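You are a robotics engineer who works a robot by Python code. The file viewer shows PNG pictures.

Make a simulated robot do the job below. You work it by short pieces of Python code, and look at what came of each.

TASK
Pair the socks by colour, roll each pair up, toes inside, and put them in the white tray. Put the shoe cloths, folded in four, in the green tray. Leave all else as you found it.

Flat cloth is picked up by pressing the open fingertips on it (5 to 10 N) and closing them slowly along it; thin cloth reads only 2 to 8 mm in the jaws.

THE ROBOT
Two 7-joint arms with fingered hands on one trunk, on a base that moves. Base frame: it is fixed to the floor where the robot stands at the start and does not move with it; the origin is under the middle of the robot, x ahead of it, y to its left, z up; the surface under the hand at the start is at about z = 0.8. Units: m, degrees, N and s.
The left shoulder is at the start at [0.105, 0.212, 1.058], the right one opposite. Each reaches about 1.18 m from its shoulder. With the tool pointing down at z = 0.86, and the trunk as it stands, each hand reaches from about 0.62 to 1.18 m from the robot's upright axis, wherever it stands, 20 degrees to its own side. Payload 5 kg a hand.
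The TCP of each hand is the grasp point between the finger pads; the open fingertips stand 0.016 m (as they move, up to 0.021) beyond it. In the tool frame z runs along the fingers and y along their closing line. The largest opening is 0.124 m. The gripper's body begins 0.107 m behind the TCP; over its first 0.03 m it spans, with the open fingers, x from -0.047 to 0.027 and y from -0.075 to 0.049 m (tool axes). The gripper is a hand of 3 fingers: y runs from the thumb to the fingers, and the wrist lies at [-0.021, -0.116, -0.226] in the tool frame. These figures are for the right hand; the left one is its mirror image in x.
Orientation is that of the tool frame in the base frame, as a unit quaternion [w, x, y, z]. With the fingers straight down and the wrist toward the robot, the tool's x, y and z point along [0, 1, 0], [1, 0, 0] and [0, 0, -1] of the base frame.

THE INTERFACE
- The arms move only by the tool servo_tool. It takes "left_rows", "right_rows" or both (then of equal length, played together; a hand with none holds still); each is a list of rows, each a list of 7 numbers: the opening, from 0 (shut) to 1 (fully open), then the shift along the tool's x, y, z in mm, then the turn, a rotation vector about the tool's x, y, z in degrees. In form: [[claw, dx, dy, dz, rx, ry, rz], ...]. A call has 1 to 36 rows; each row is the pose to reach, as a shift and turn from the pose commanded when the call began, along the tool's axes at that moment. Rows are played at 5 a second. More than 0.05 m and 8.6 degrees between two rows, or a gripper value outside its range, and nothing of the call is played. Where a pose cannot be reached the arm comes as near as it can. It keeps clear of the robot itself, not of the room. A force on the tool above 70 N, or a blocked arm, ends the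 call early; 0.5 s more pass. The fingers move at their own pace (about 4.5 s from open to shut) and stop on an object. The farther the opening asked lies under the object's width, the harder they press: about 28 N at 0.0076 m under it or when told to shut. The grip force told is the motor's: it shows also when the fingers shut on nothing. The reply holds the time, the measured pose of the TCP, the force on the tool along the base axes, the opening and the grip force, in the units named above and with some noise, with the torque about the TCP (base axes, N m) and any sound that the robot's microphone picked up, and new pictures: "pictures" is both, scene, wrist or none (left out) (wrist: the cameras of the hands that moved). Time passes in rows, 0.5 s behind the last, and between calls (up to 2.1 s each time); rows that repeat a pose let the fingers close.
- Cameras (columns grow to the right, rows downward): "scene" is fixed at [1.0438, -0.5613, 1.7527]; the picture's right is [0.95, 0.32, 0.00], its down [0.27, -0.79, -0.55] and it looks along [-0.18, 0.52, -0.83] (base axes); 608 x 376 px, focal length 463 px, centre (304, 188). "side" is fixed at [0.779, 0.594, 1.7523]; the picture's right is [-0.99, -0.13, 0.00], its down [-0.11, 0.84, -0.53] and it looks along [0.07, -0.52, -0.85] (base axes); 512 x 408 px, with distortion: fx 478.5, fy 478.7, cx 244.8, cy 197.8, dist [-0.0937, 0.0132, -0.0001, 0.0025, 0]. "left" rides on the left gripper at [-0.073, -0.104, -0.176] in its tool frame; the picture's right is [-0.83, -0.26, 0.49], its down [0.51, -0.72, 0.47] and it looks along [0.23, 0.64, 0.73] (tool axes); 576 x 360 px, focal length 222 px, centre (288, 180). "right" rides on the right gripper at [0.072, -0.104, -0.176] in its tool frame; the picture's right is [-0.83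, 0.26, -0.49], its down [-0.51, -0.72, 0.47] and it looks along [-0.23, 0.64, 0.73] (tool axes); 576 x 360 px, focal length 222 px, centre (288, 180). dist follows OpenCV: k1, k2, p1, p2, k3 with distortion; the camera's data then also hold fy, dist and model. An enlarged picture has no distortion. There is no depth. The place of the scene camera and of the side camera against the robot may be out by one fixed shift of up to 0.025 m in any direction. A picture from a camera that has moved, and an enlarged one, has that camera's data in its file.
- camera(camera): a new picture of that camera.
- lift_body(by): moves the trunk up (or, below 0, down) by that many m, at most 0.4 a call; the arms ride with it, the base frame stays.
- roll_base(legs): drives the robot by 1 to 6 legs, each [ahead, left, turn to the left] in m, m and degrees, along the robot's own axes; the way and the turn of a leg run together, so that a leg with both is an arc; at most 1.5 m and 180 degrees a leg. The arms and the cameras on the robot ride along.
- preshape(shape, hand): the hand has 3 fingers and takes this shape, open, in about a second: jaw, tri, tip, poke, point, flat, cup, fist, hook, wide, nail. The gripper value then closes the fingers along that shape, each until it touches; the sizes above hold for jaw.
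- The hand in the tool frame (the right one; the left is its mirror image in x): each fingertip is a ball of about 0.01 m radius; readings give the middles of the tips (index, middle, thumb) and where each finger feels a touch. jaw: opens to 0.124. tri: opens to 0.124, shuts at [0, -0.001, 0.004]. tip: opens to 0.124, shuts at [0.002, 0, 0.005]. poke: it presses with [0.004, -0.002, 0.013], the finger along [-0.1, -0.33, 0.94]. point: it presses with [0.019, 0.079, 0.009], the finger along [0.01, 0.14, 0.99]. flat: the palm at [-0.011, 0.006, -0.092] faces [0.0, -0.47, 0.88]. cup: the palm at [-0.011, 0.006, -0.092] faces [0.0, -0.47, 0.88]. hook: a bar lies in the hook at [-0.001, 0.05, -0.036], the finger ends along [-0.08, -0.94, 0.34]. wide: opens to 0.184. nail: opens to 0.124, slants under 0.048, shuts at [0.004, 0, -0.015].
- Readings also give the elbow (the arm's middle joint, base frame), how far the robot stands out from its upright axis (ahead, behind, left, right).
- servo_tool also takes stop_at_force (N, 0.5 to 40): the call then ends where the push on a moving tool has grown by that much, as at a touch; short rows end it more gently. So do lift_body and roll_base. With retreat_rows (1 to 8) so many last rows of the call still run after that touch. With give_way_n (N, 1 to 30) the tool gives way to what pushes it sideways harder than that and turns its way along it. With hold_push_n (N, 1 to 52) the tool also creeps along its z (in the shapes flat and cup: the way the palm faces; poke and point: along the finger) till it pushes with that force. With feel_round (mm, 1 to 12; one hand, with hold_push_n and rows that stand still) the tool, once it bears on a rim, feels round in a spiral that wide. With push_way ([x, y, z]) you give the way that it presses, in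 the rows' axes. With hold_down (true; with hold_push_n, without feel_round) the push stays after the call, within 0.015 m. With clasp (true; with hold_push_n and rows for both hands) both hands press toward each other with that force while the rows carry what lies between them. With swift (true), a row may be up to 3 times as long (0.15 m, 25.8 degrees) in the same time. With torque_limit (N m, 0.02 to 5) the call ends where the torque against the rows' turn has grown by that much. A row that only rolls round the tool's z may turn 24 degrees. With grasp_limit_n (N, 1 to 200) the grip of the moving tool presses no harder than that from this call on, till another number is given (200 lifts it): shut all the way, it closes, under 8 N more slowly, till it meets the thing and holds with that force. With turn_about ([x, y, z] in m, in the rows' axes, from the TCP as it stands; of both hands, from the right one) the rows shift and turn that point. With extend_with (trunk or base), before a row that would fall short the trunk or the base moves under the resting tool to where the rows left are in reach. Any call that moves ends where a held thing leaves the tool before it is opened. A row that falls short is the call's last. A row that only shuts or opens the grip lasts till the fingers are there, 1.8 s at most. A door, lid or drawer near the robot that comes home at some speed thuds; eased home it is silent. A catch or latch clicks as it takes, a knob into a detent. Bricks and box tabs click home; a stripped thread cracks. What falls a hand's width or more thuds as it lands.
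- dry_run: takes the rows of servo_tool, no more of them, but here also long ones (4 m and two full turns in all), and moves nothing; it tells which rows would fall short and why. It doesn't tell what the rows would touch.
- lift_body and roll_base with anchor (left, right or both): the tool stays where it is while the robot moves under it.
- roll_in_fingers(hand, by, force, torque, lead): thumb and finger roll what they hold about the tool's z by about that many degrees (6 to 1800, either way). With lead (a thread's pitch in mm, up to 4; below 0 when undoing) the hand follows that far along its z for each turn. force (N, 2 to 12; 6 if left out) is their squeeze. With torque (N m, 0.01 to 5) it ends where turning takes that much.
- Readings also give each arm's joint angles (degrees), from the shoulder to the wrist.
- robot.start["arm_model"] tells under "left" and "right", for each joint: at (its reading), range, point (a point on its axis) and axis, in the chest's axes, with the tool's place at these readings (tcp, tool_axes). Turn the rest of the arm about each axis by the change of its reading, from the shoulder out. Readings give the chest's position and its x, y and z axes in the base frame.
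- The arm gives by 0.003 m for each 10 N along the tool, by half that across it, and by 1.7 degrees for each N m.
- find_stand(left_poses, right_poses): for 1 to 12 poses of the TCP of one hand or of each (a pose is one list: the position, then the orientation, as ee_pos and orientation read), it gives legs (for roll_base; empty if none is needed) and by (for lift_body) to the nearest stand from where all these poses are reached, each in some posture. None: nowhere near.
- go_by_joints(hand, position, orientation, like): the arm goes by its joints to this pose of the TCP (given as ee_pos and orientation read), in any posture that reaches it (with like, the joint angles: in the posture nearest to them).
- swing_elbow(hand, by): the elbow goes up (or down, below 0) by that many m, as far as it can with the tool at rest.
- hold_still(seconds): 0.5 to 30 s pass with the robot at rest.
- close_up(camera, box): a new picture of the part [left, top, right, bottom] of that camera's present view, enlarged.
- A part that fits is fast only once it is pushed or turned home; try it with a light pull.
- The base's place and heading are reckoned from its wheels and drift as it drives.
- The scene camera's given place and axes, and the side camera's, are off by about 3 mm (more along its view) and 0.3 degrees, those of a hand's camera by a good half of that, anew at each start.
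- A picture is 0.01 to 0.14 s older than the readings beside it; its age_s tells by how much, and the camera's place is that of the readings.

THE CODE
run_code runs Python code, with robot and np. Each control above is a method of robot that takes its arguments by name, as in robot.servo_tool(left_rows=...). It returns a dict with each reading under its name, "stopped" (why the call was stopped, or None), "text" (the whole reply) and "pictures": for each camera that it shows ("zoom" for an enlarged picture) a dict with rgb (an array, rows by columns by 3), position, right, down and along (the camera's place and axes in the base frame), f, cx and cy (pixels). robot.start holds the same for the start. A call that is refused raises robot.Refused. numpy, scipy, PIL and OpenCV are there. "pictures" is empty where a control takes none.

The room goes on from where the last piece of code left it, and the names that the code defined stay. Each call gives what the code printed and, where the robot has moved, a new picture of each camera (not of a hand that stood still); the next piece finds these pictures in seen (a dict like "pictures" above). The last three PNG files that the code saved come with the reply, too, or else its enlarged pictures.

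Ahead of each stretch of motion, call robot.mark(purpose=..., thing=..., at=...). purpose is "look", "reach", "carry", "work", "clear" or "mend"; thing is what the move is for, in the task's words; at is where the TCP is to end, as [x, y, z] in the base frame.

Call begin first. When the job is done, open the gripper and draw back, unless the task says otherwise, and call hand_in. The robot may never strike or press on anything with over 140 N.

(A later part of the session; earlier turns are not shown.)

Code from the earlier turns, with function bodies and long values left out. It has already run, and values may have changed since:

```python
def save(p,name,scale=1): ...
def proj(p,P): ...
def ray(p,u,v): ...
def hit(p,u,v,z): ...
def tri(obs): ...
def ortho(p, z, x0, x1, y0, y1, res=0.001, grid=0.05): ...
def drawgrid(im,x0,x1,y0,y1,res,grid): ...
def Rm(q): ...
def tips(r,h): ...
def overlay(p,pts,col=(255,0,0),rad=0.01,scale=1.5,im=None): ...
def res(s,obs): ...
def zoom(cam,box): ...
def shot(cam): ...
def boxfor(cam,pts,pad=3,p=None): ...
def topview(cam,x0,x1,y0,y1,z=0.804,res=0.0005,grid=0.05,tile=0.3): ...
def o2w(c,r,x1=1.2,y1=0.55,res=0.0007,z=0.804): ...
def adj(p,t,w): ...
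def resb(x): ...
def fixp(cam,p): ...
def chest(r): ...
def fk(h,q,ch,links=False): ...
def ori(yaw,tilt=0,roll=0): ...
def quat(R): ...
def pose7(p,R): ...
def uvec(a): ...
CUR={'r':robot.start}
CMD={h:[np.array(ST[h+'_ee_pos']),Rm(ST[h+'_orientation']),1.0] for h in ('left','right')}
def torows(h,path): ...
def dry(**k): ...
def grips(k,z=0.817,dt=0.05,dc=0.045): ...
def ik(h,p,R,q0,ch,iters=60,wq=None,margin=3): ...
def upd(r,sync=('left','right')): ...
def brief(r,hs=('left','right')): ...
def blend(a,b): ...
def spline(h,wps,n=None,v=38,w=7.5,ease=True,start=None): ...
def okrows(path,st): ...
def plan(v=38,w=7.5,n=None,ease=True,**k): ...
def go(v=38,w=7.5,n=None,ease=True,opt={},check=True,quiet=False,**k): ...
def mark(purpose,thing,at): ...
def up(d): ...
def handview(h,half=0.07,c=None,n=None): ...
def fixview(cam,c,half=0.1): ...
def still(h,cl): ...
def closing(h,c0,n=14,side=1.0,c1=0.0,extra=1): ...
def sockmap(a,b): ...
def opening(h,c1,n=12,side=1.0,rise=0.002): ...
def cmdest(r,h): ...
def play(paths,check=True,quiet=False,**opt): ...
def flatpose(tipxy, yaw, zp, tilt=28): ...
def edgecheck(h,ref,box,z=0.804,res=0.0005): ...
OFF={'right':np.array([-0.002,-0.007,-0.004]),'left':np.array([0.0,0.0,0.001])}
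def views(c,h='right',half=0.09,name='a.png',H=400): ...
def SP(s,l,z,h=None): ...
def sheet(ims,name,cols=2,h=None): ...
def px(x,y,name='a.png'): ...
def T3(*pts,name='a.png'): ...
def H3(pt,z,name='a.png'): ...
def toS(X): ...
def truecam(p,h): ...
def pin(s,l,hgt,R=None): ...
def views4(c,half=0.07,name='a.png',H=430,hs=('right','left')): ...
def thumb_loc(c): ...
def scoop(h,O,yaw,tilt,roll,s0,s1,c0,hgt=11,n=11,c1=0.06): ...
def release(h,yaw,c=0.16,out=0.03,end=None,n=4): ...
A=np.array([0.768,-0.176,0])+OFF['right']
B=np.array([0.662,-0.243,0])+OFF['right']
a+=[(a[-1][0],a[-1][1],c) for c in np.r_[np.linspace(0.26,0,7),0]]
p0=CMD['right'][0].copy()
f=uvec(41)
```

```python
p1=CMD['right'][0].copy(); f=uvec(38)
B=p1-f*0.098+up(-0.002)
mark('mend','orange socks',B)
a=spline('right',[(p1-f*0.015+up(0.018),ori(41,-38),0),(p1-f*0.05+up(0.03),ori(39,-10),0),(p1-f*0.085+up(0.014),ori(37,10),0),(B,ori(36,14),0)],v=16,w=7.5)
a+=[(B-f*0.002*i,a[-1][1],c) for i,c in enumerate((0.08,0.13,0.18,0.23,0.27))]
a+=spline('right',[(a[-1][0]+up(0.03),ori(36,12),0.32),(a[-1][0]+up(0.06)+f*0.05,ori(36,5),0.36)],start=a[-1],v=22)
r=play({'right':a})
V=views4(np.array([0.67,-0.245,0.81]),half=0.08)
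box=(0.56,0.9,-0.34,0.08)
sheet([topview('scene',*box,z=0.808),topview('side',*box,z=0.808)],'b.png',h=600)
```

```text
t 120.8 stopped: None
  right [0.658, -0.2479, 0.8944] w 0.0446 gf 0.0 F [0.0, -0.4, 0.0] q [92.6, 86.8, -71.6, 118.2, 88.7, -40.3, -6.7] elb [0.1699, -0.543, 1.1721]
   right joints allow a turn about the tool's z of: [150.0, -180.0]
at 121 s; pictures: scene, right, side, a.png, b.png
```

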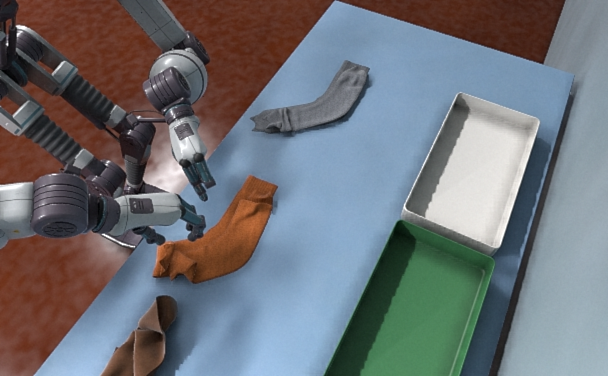

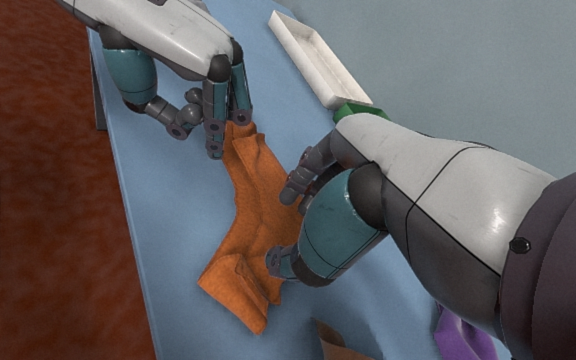

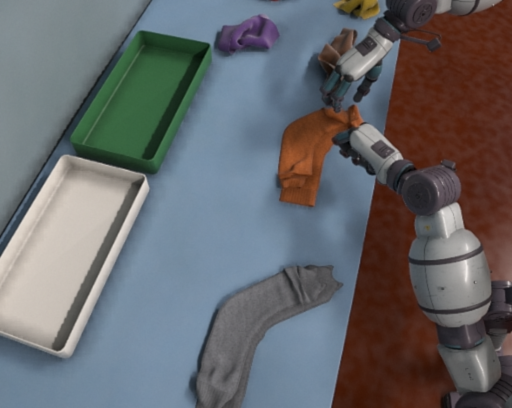

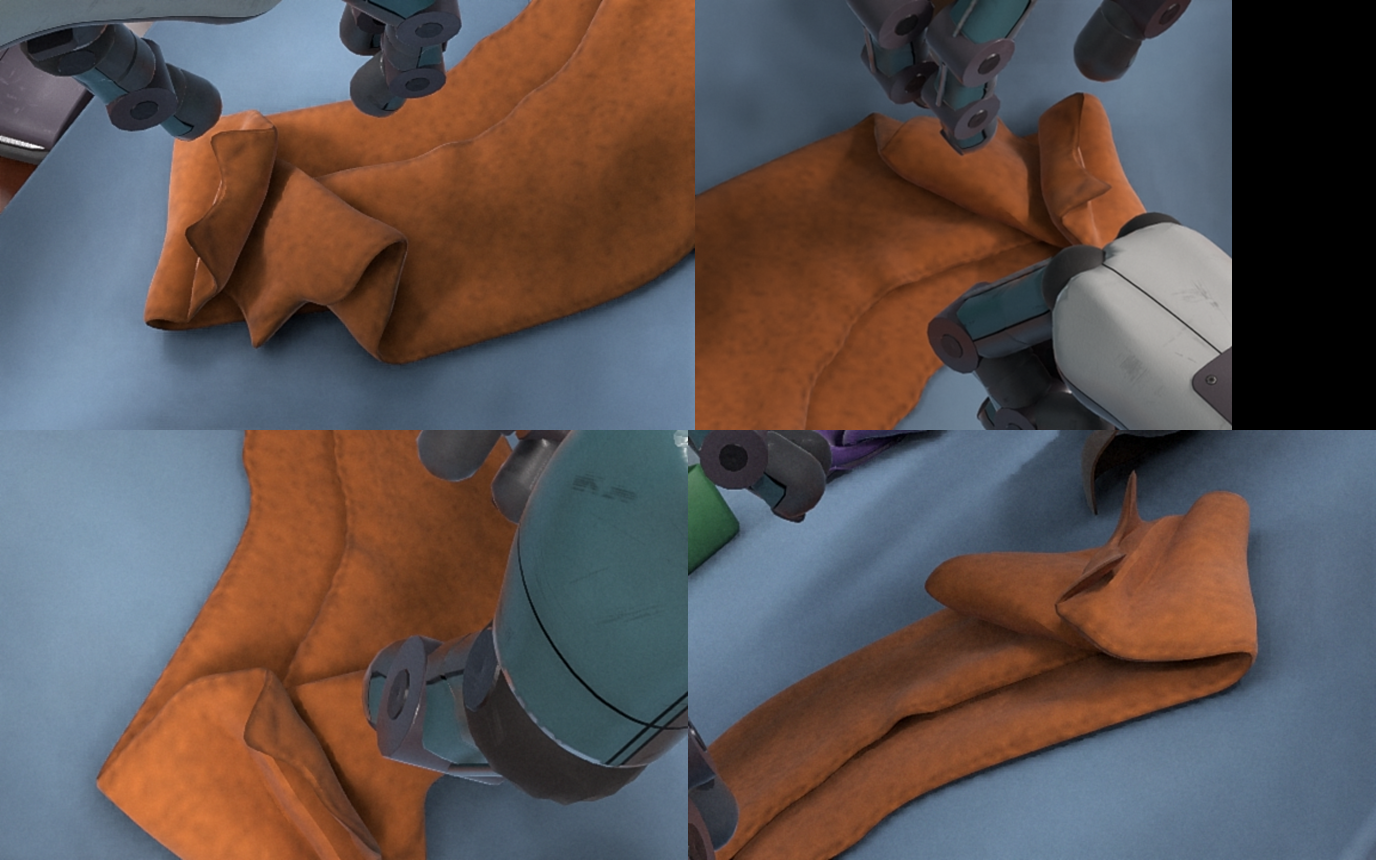

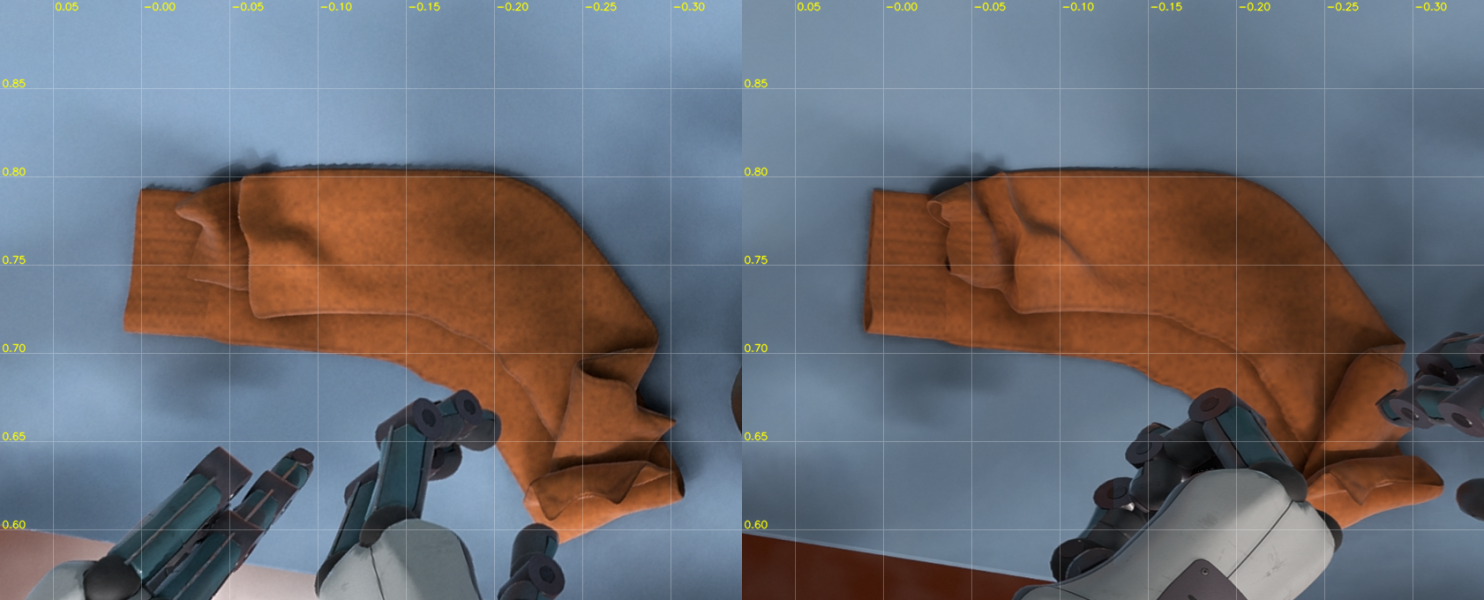

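```python
O=np.array([0.611,-0.279,0]); f=uvec(30)
st,cl=scoop('right',O,30,28,0,-17,5,0.42,hgt=10.5)
mark('work','orange socks',cl[-1][0])
a=spline('right',[(st[0]+up(0.035)-f*0.002,ori(31,22),0.42),st],v=20)
r=play({'right':a+cl}); print(r['right_fingertips'])
V=views4(O+up(0.815)+f*0.025,half=0.06)
```

```text
t 127.3 stopped: None
  right [0.6231, -0.2785, 0.8154] w 0.0087 gf 28.2 F [0.6, -0.2, 1.2] q [139.2, 97.9, -137.7, 119.1, 145.3, -3.6, -74.4] elb [0.08, -0.5439, 1.1501]
   left_mean force: [-0.12, -0.67, -0.22] | right_mean force: [0.51, -0.13, 1.14] | right joints allow a turn about the tool's z of: [30.0, -190.0]
[[0.009, 0.0126, 0.0043], [-0.0163, 0.0119, 0.0039], [0.0009, -0.0084, 0.0007]]
at 127 s; pictures: scene, right, side, a.png
```

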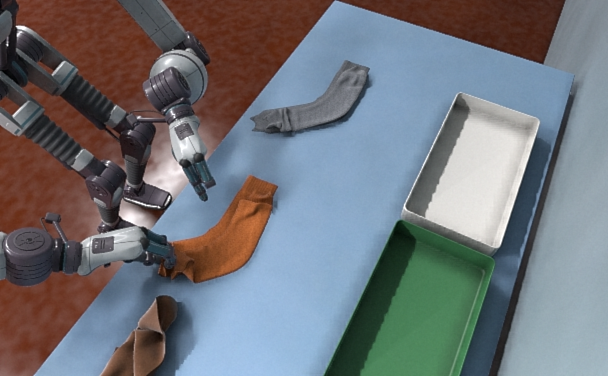

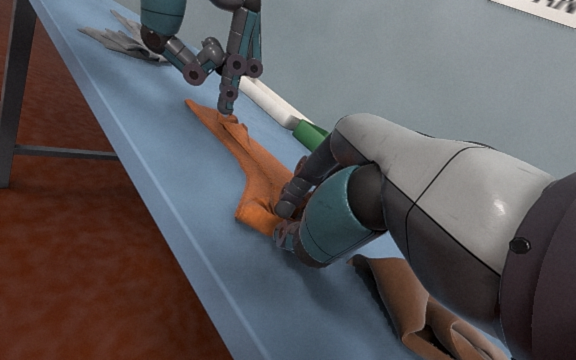

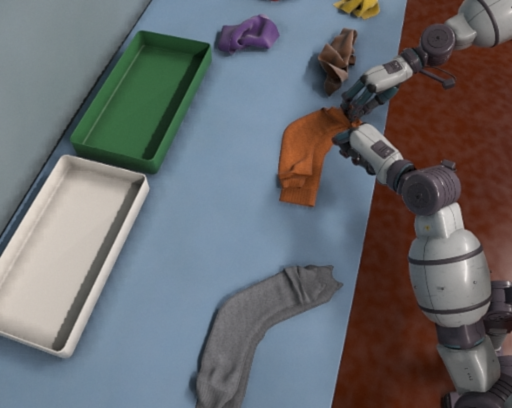

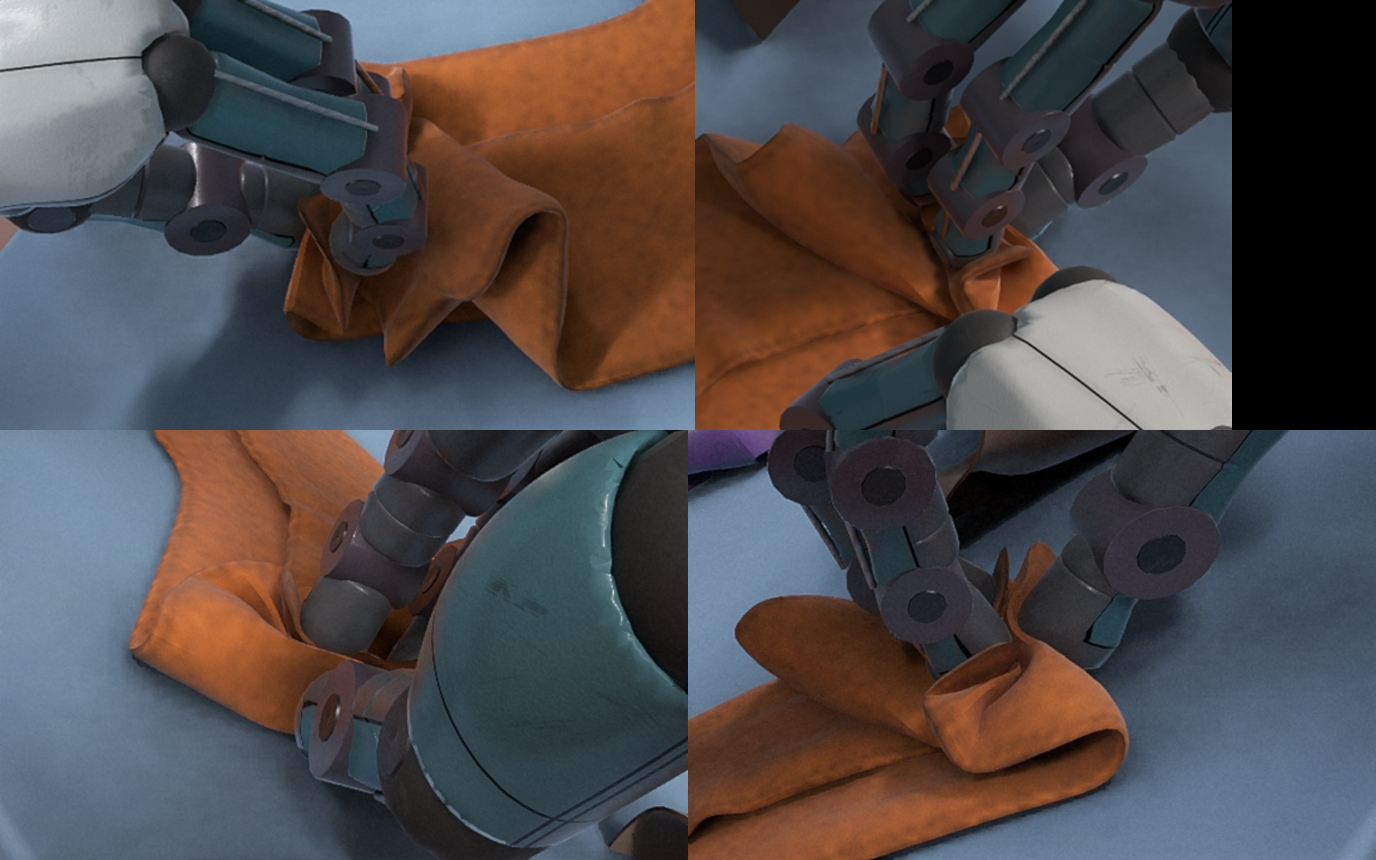

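```python
p0=CMD['right'][0].copy()
mark('work','orange socks',p0+uvec(36)*0.088+up(0.022))
r=go(v=14,w=7,right=[(p0+uvec(30)*0.005+up(0.022),ori(30,10),0),(p0+uvec(32)*0.03+up(0.042),ori(33,-15),0),(p0+uvec(35)*0.062+up(0.04),ori(38,-40),0),(p0+uvec(37)*0.086+up(0.024),ori(42,-60),0)])
V=views4(CMD['right'][0]-uvec(40)*0.015-up(0.014),half=0.065)
```

```text
t 132.7 stopped: None
  right [0.6912, -0.2264, 0.8396] w 0.0025 gf 27.9 F [-0.1, 0.5, 0.2] q [97.5, 47.0, -72.1, 87.2, 72.9, -112.9, -4.4] elb [0.438, -0.3941, 1.063]
   right joints allow a turn about the tool's z of: [110.0, -80.0]
at 133 s; pictures: scene, right, side, a.png
```

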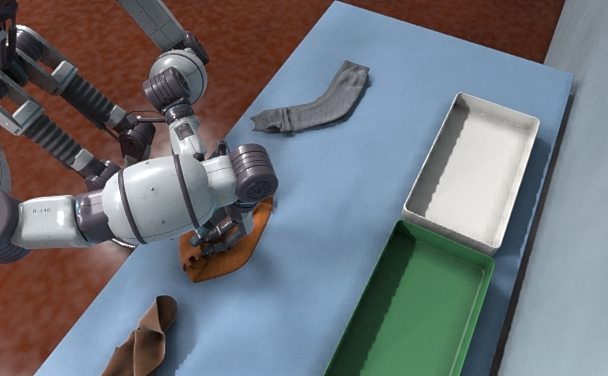

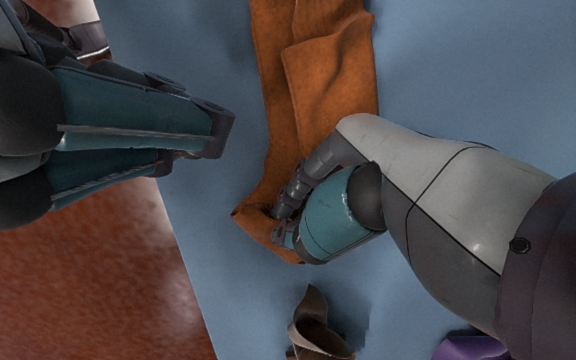

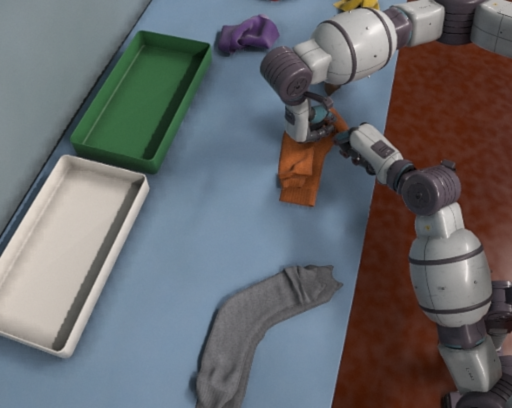

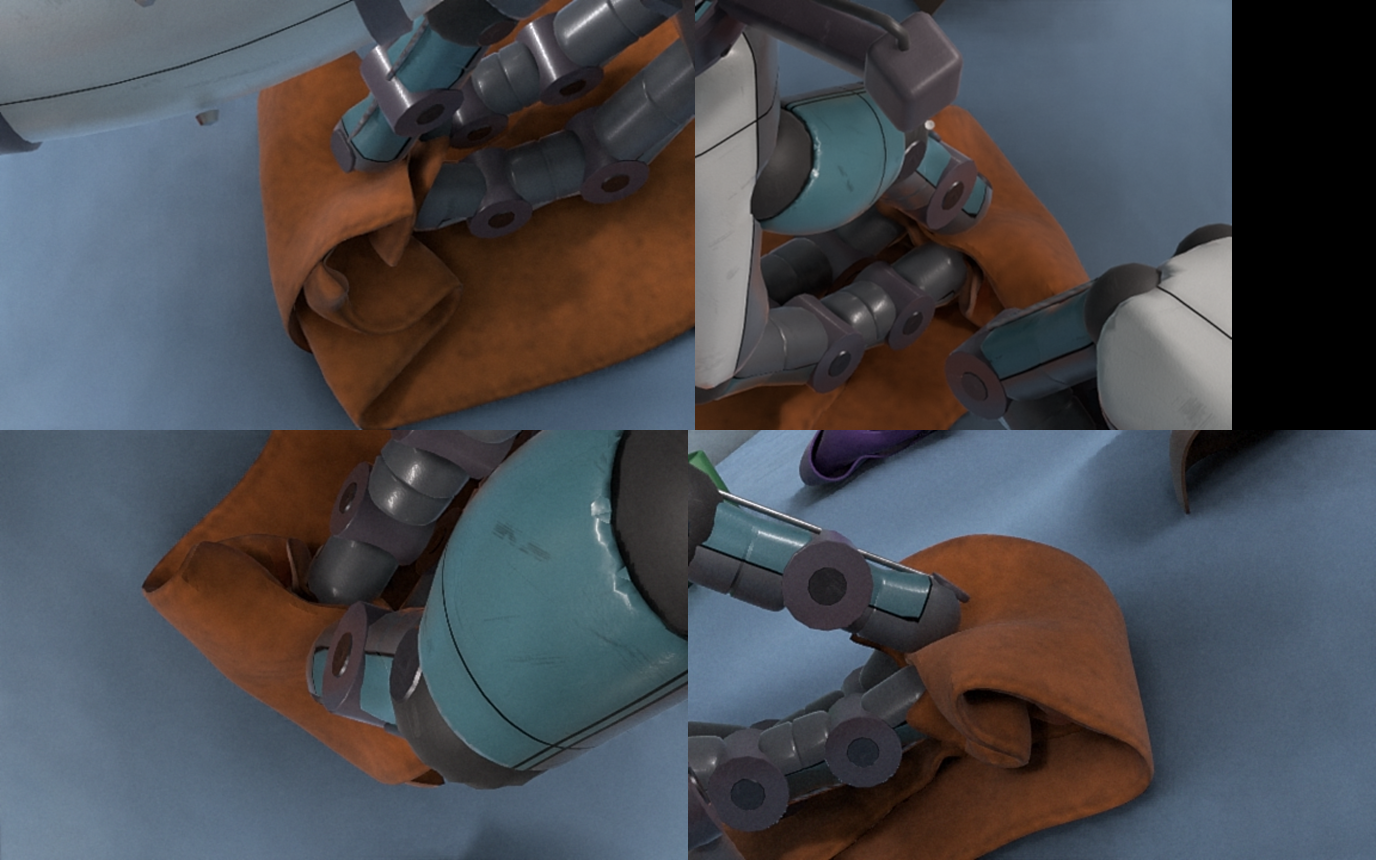

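```python
p1=CMD['right'][0].copy(); f=uvec(42)
a=spline('right',[(p1+f*0.006-up(0.003),CMD['right'][1],0)],n=2,ease=False)
sv=CMD['right']; CMD['right']=list(a[-1])
a+=release('right',42,c=0.15,out=0.028,end=[(p1+f*0.042+up(0.05),ori(44,-35),0.35),(p1-f*0.005+up(0.07),ori(44,10),0.55)]); CMD['right']=sv
r=play({'right':a})
V=views4(p1*[1,1,0]-f*0.012+up(0.82),half=0.065)
```

```text
t 137.1 stopped: None
  right [0.6884, -0.2299, 0.9094] w 0.0645 gf 0.0 F [0.1, -0.1, 0.1] q [89.7, 83.2, -66.8, 113.4, 100.3, -39.7, -22.7] elb [0.1941, -0.5379, 1.158]
   right joints allow a turn about the tool's z of: [160.0, -170.0]
at 137 s; pictures: scene, right, side, a.png
```

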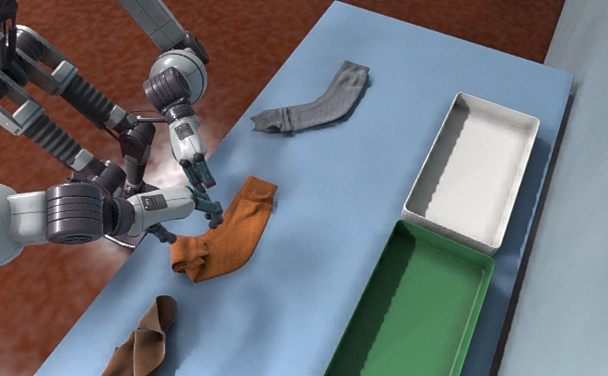

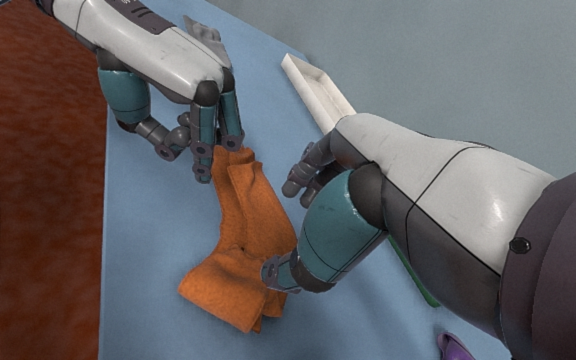

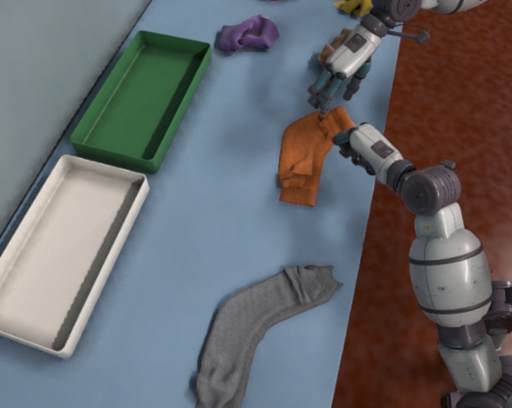

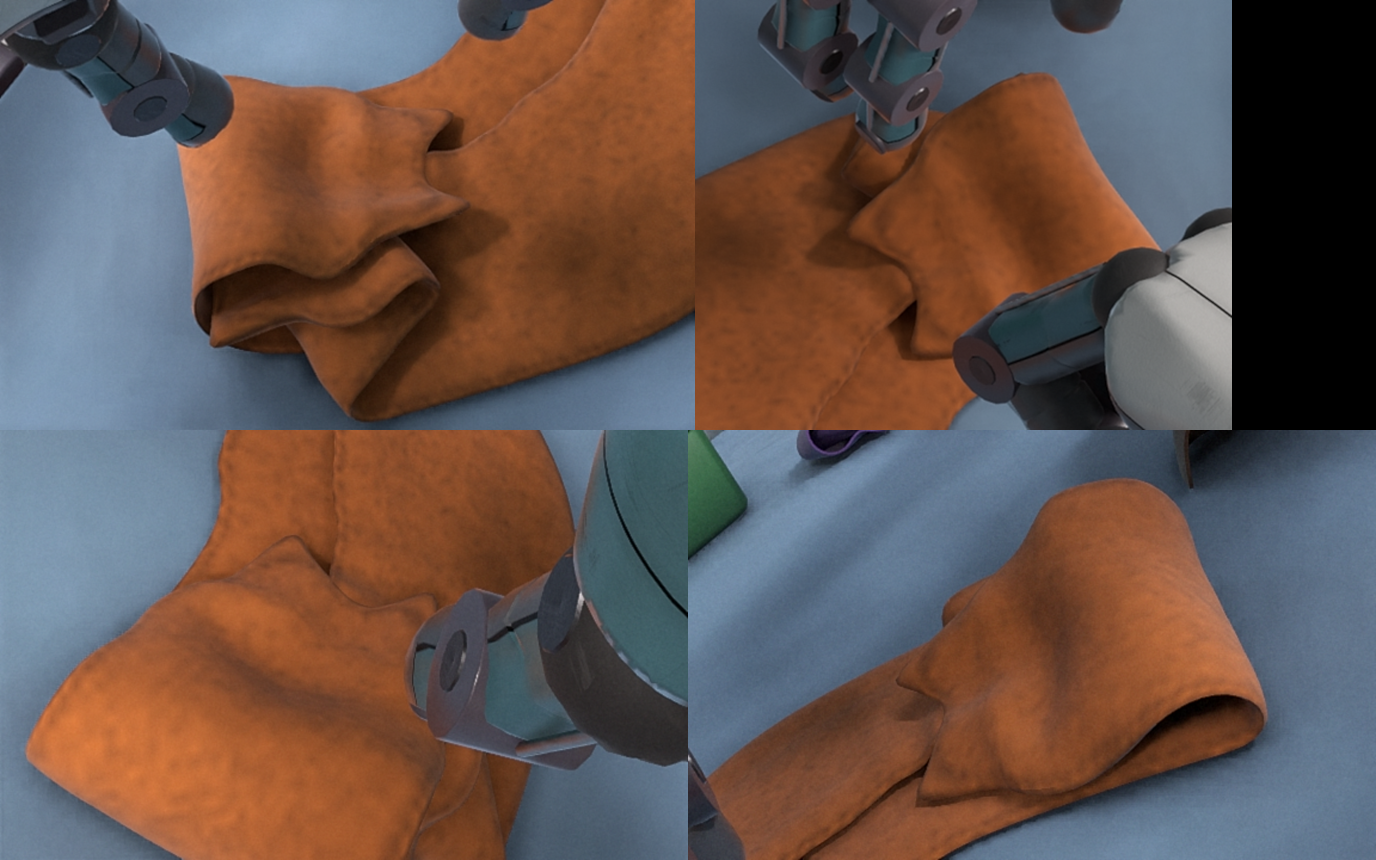

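```python
for nm,pp in {'rear inner':[(30,755),(1265,720)],'rear outer top':[(197,285),(1050,78),(1150,485)],'spike in':[(452,115),(918,355),(293,537),(920,803)],'spike out':[(468,205),(850,232),(433,595),(897,683)],'Zfront':[(438,287),(845,175)],'Zrear':[(355,417),(850,115)],'shoulder out':[(325,277),(935,110)]}.items():
    X,e=T3(*pp); print(nm,X,e)
box=(0.58,0.82,-0.34,-0.1)
sheet([topview('scene',*box,z=0.82),topview('side',*box,z=0.82),topview('right',*box,z=0.816,tile=0.5)],'b.png',cols=3,h=480)
```

```text
rear inner [ 0.6154 -0.2178  0.8067] [0.0024 0.0024]
rear outer top [ 0.6587 -0.276   0.8383] [0.0017 0.0013 0.0023]
spike in [ 0.6925 -0.1888  0.807 ] [0.0008 0.0016 0.0032 0.0028]
spike out [ 0.7167 -0.2214  0.8216] [0.0012 0.0013 0.0034 0.0034]
Zfront [ 0.7179 -0.2472  0.8186] [0.0001 0.0001]
Zrear [ 0.7121 -0.2878  0.8041] [0.0047 0.0047]
shoulder out [ 0.6925 -0.2614  0.8369] [0.0011 0.0011]
at 137 s; pictures: b.png
```

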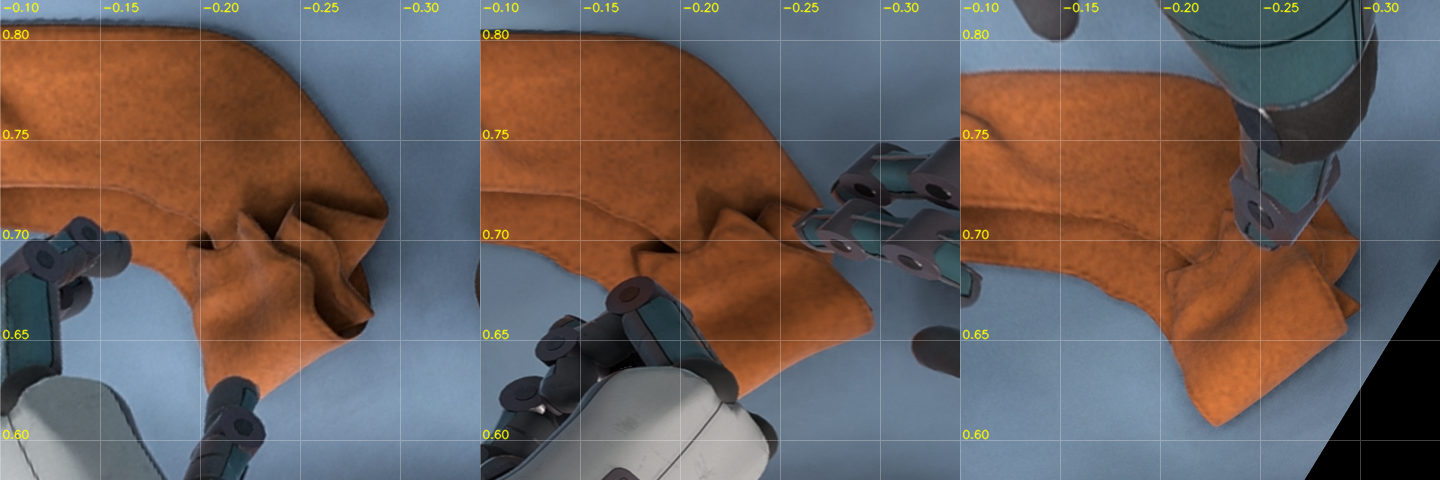

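```python
toe=np.array([0.635,-0.251,0]); f0=uvec(32); n0=uvec(122)
O=SP(0,-8,0)
st,cl=scoop('right',O,32,8,0,-3,14,0.35,hgt=21,n=10)
cl=[(p+up(0.004*min(1,i/9)),R,c) for i,(p,R,c) in enumerate(cl)]
mark('work','orange socks',cl[-1][0])
a=spline('right',[(st[0]+up(0.03),ori(34,8),0.36),st],v=20)
r=play({'right':a+cl}); print(r['right_fingertips'])
V=views4(SP(35,0,0.82),half=0.06)
```

```text
t 141.6 stopped: None
  right [0.66, -0.2497, 0.8257] w 0.0087 gf 28.1 F [0.1, 0.0, 0.7] q [82.4, 85.9, -70.9, 117.1, 78.5, -29.5, 0.5] elb [0.171, -0.5421, 1.1579]
   left_mean force: [0.17, -0.53, -0.22] | right_mean force: [0.1, -0.08, 0.54] | right joints allow a turn about the tool's z of: [0.0, -180.0]
[[0.0076, 0.0117, 0.0046], [-0.0146, 0.0116, 0.0033], [0.0011, -0.0089, 0.0001]]
at 142 s; pictures: scene, right, side, a.png
```

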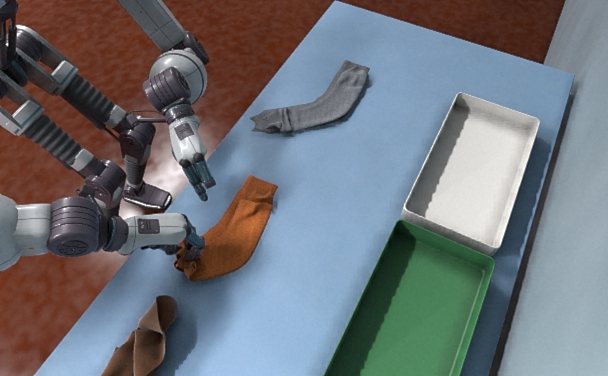

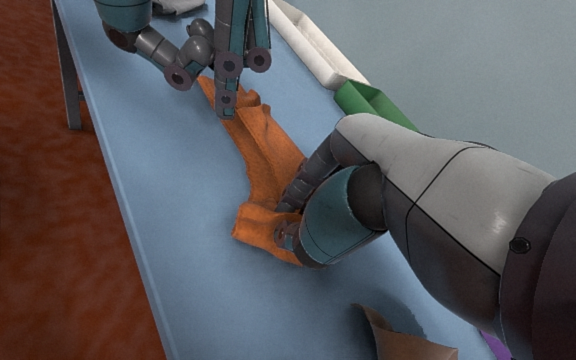

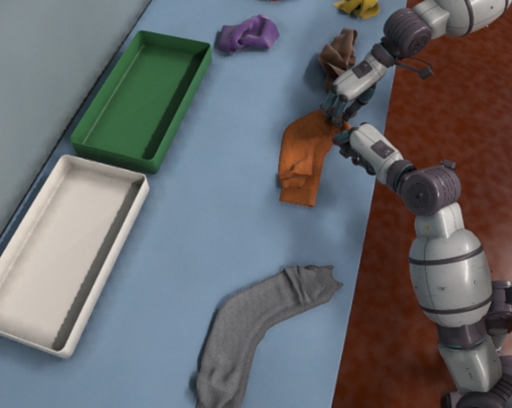

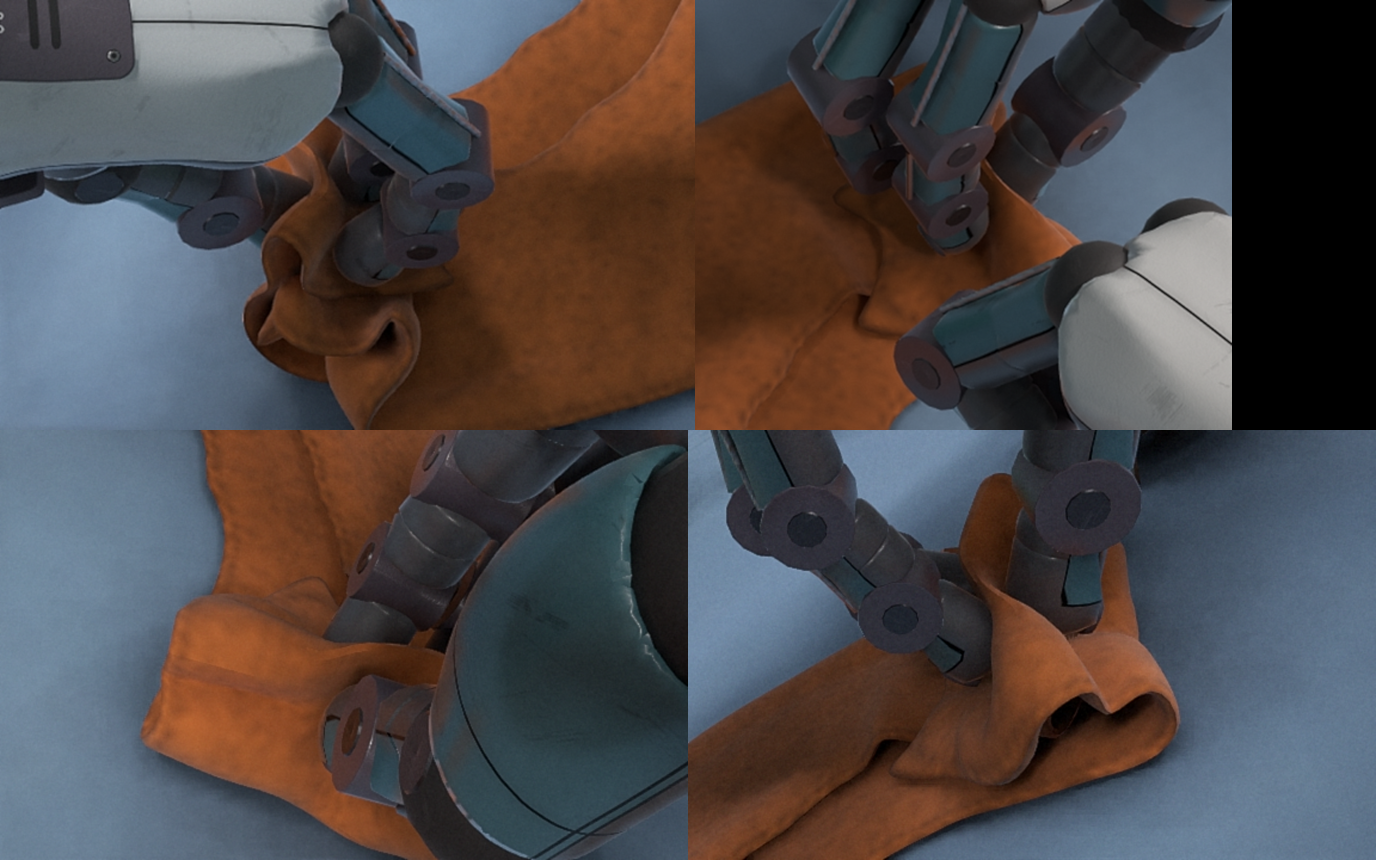

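```python
p0=CMD['right'][0].copy(); f=f0
mark('work','orange socks',p0+f*0.026+up(0.01))
r=go(v=12,w=7,right=[(p0-f*0.006+up(0.02),ori(32,0),0),(p0-f*0.004+up(0.034),ori(32,-25),0),(p0+f*0.012+up(0.026),ori(33,-48),0),(p0+f*0.028+up(0.01),ori(34,-57),0)])
V=views4(SP(35,0,0.82),half=0.06)
```

```text
t 144.6 stopped: None
  right [0.6836, -0.2356, 0.8357] w 0.0028 gf 28.1 F [-0.2, 0.1, 0.1] q [102.6, 50.9, -79.9, 87.9, 79.8, -105.7, 2.7] elb [0.426, -0.4161, 1.096]
   right joints allow a turn about the tool's z of: [110.0, -90.0]
at 145 s; pictures: scene, right, side, a.png
```

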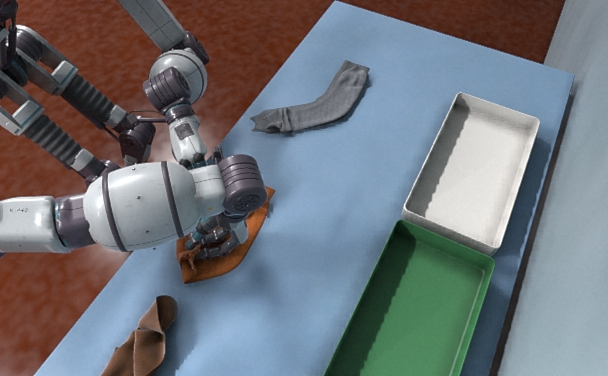

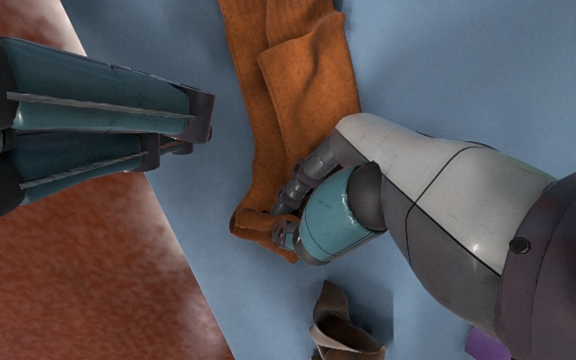

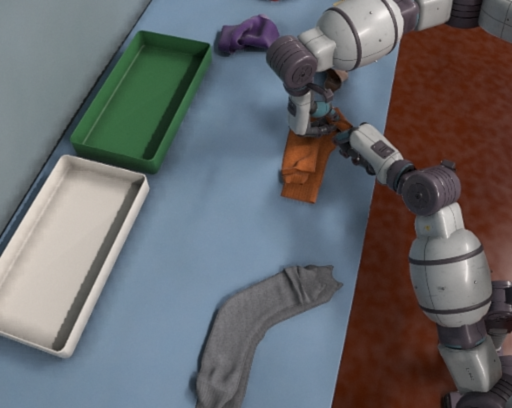

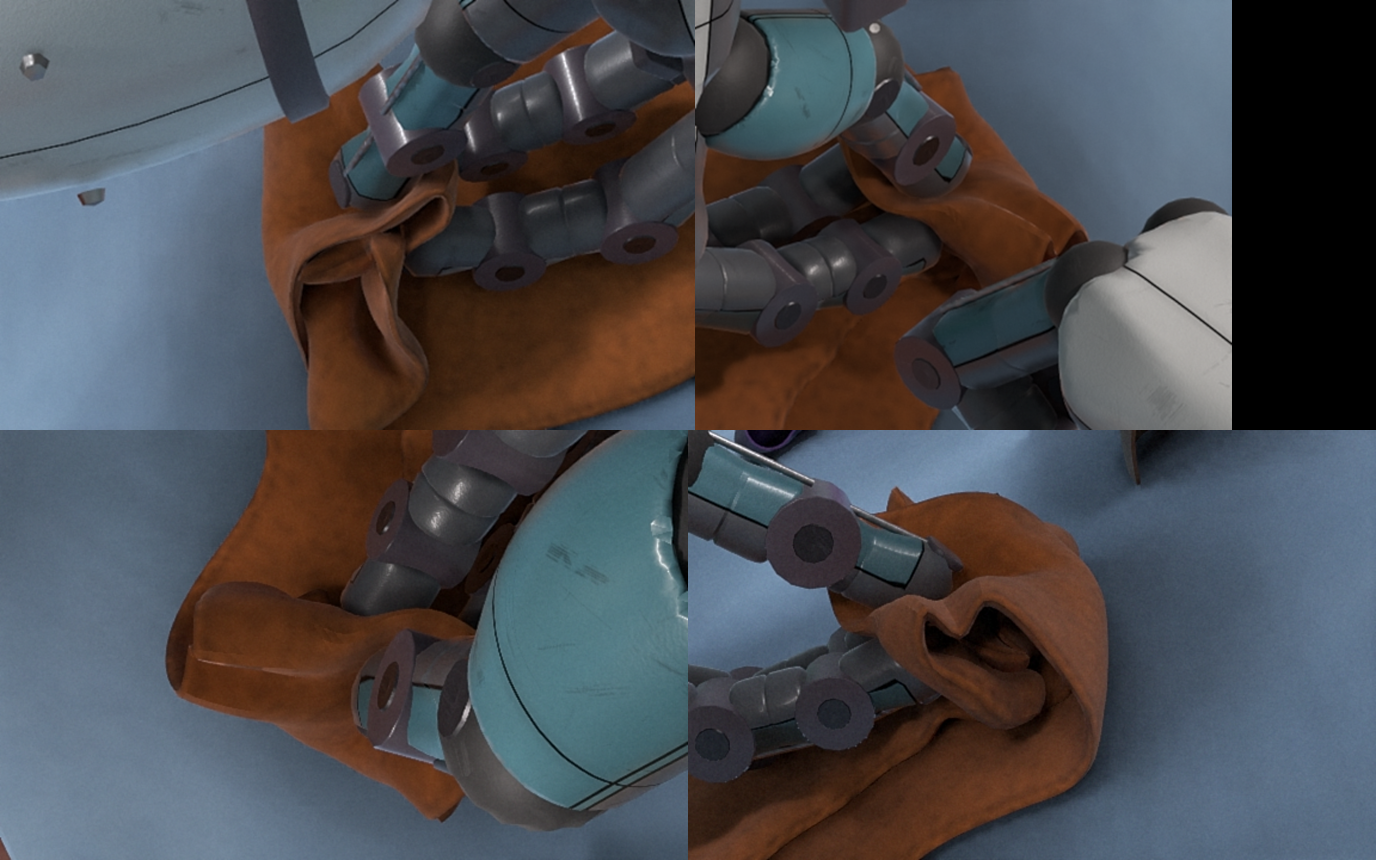

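```python
for nm,pp in {'crest':[(990,605),(185,690)],'front':[(925,620),(200,605)],'base rear':[(1090,770),(168,650)]}.items():
    X,e=T3(*pp); print(nm,X,e,toS(X))
print(toS(CMD['right'][0]-OFF['right']))
PK=np.array([-0.0049,0.002,0.004]); RL=ori(-35,32)
CMD['left'][0]=cmdest(CUR['r'],'left')
mark('work','orange socks',pin(42,28,20)[0])
r=go(v=24,left=[pin(38,48,75),pin(40,30,52)],right=[(CMD['right'][0]+f0*0.008-up(0.001),CMD['right'][1],0)])
r=go(n=6,ease=False,left=[pin(45,28,18)],opt=dict(stop_at_force=1.5))
print(toS(tips(r,'left')[0]-OFF['left']))
V=views4(SP(40,0,0.82),half=0.06)
```

```text
crest [ 0.6403 -0.2055  0.8504] [0.0019 0.0019] [28.6 35.8 50.4]
front [ 0.6502 -0.1926  0.8524] [0.0027 0.0027] [43.8 41.5 52.4]
base rear [ 0.63   -0.2039  0.8166] [0.0091 0.0091] [20.7 42.6 16.6]
[54.8 -7.8 39.7]
t 147.7 stopped: None
  left [0.6527, -0.1982, 0.8555] w 0.0 gf 0.1 F [0.0, -0.3, -0.4] q [59.3, -1.3, -60.2, 108.8, -10.9, -64.1, 35.4] elb [0.356, 0.3141, 0.7809]
  right [0.6904, -0.2308, 0.8343] w 0.0028 gf 28.1 F [0.1, -0.1, -0.1] q [102.8, 49.9, -79.9, 86.9, 79.6, -105.6, 2.6] elb [0.4311, -0.4109, 1.0941]
   left joints allow a turn about the tool's z of: [140.0, -90.0] | right joints allow a turn about the tool's z of: [110.0, -80.0]
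t 149.5 stopped: None
  left [0.6582, -0.1964, 0.8207] w 0.0 gf 0.0 F [0.1, -0.4, 0.0] q [57.8, -0.1, -60.6, 106.3, -12.4, -60.0, 36.6] elb [0.3448, 0.3239, 0.773]
   left joints allow a turn about the tool's z of: [140.0, -90.0]
[45.6 28.6 17.3]
at 150 s; pictures: scene, right, left, side, a.png
```

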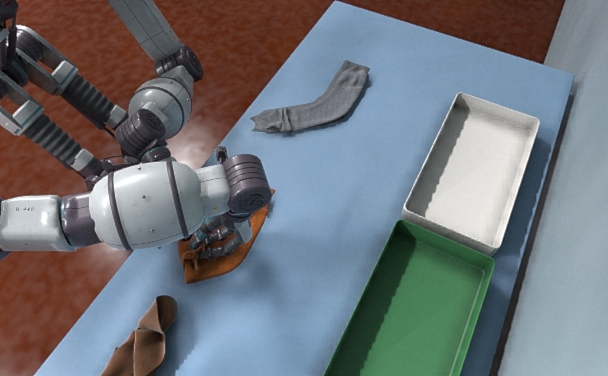

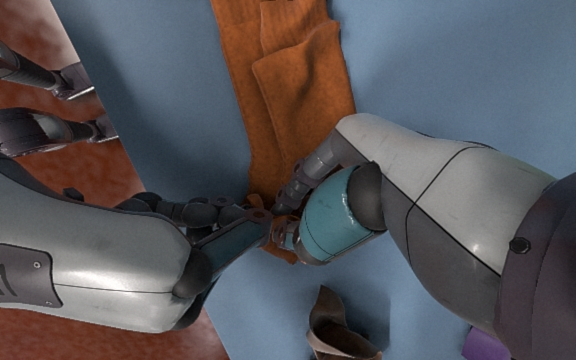

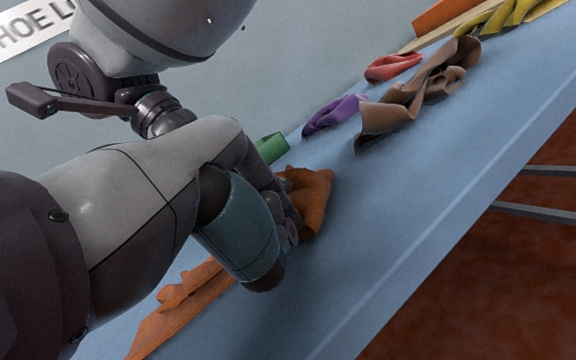

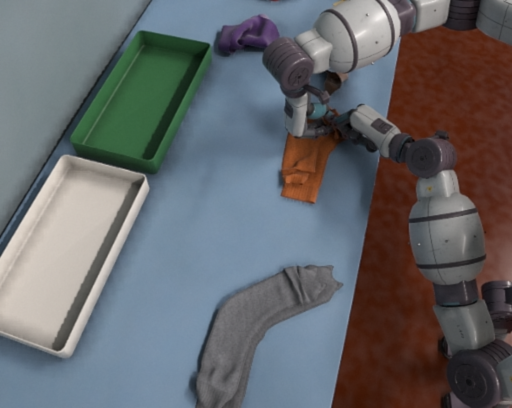

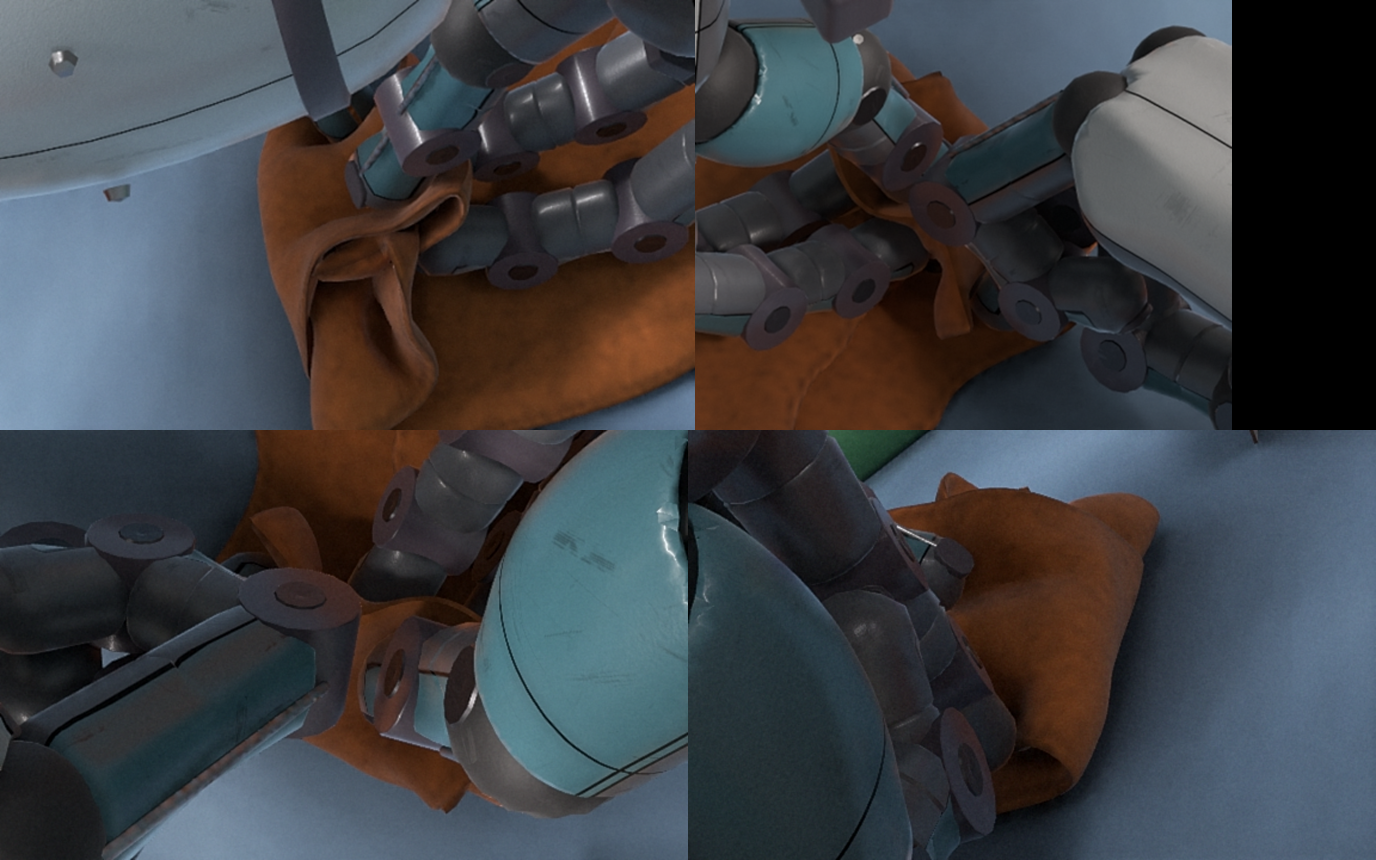

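```python
r=go(n=4,ease=False,left=[pin(45.5,28,8)],opt=dict(stop_at_force=1.5))
print(toS(tips(r,'left')[0]-OFF['left']))
p1=CMD['right'][0].copy()
a=release('right',34,c=0.15,out=0.026,end=[(p1+f0*0.04-n0*0.012+up(0.045),ori(35,-35),0.32),(SP(52,-24,0.885,'right'),ori(36,22,5),0.5)])
r=play({'right':a})
V=views4(SP(45,-10,0.82),half=0.06)
```

```text
t 151.2 stopped: stopped in row 4 (left hand): the force on the tool changed by as much as was asked; the commanded pose now lies on the row's line, as far along as the tool got
  left [0.658, -0.1974, 0.8134] w 0.0 gf 0.1 F [0.4, -0.2, 0.9] q [57.3, -0.1, -60.8, 105.8, -12.9, -59.2, 36.8] elb [0.3421, 0.3239, 0.7709]
   left joints allow a turn about the tool's z of: [140.0, -90.0] | stopped in row 4 (left hand): the force on the tool changed by as much as was asked; the commanded pose now lies on the row's line, as far along as the tool got
[44.9 27.9 10. ]
t 155.3 stopped: None
  right [0.6902, -0.2507, 0.881] w 0.0595 gf 0.0 F [0.7, 0.0, 0.1] q [75.1, 87.5, -61.8, 112.1, 120.8, -20.7, -39.9] elb [0.1591, -0.5439, 1.1659]
   right joints allow a turn about the tool's z of: [0.0, -170.0]
at 155 s; pictures: scene, right, left, side, a.png
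```

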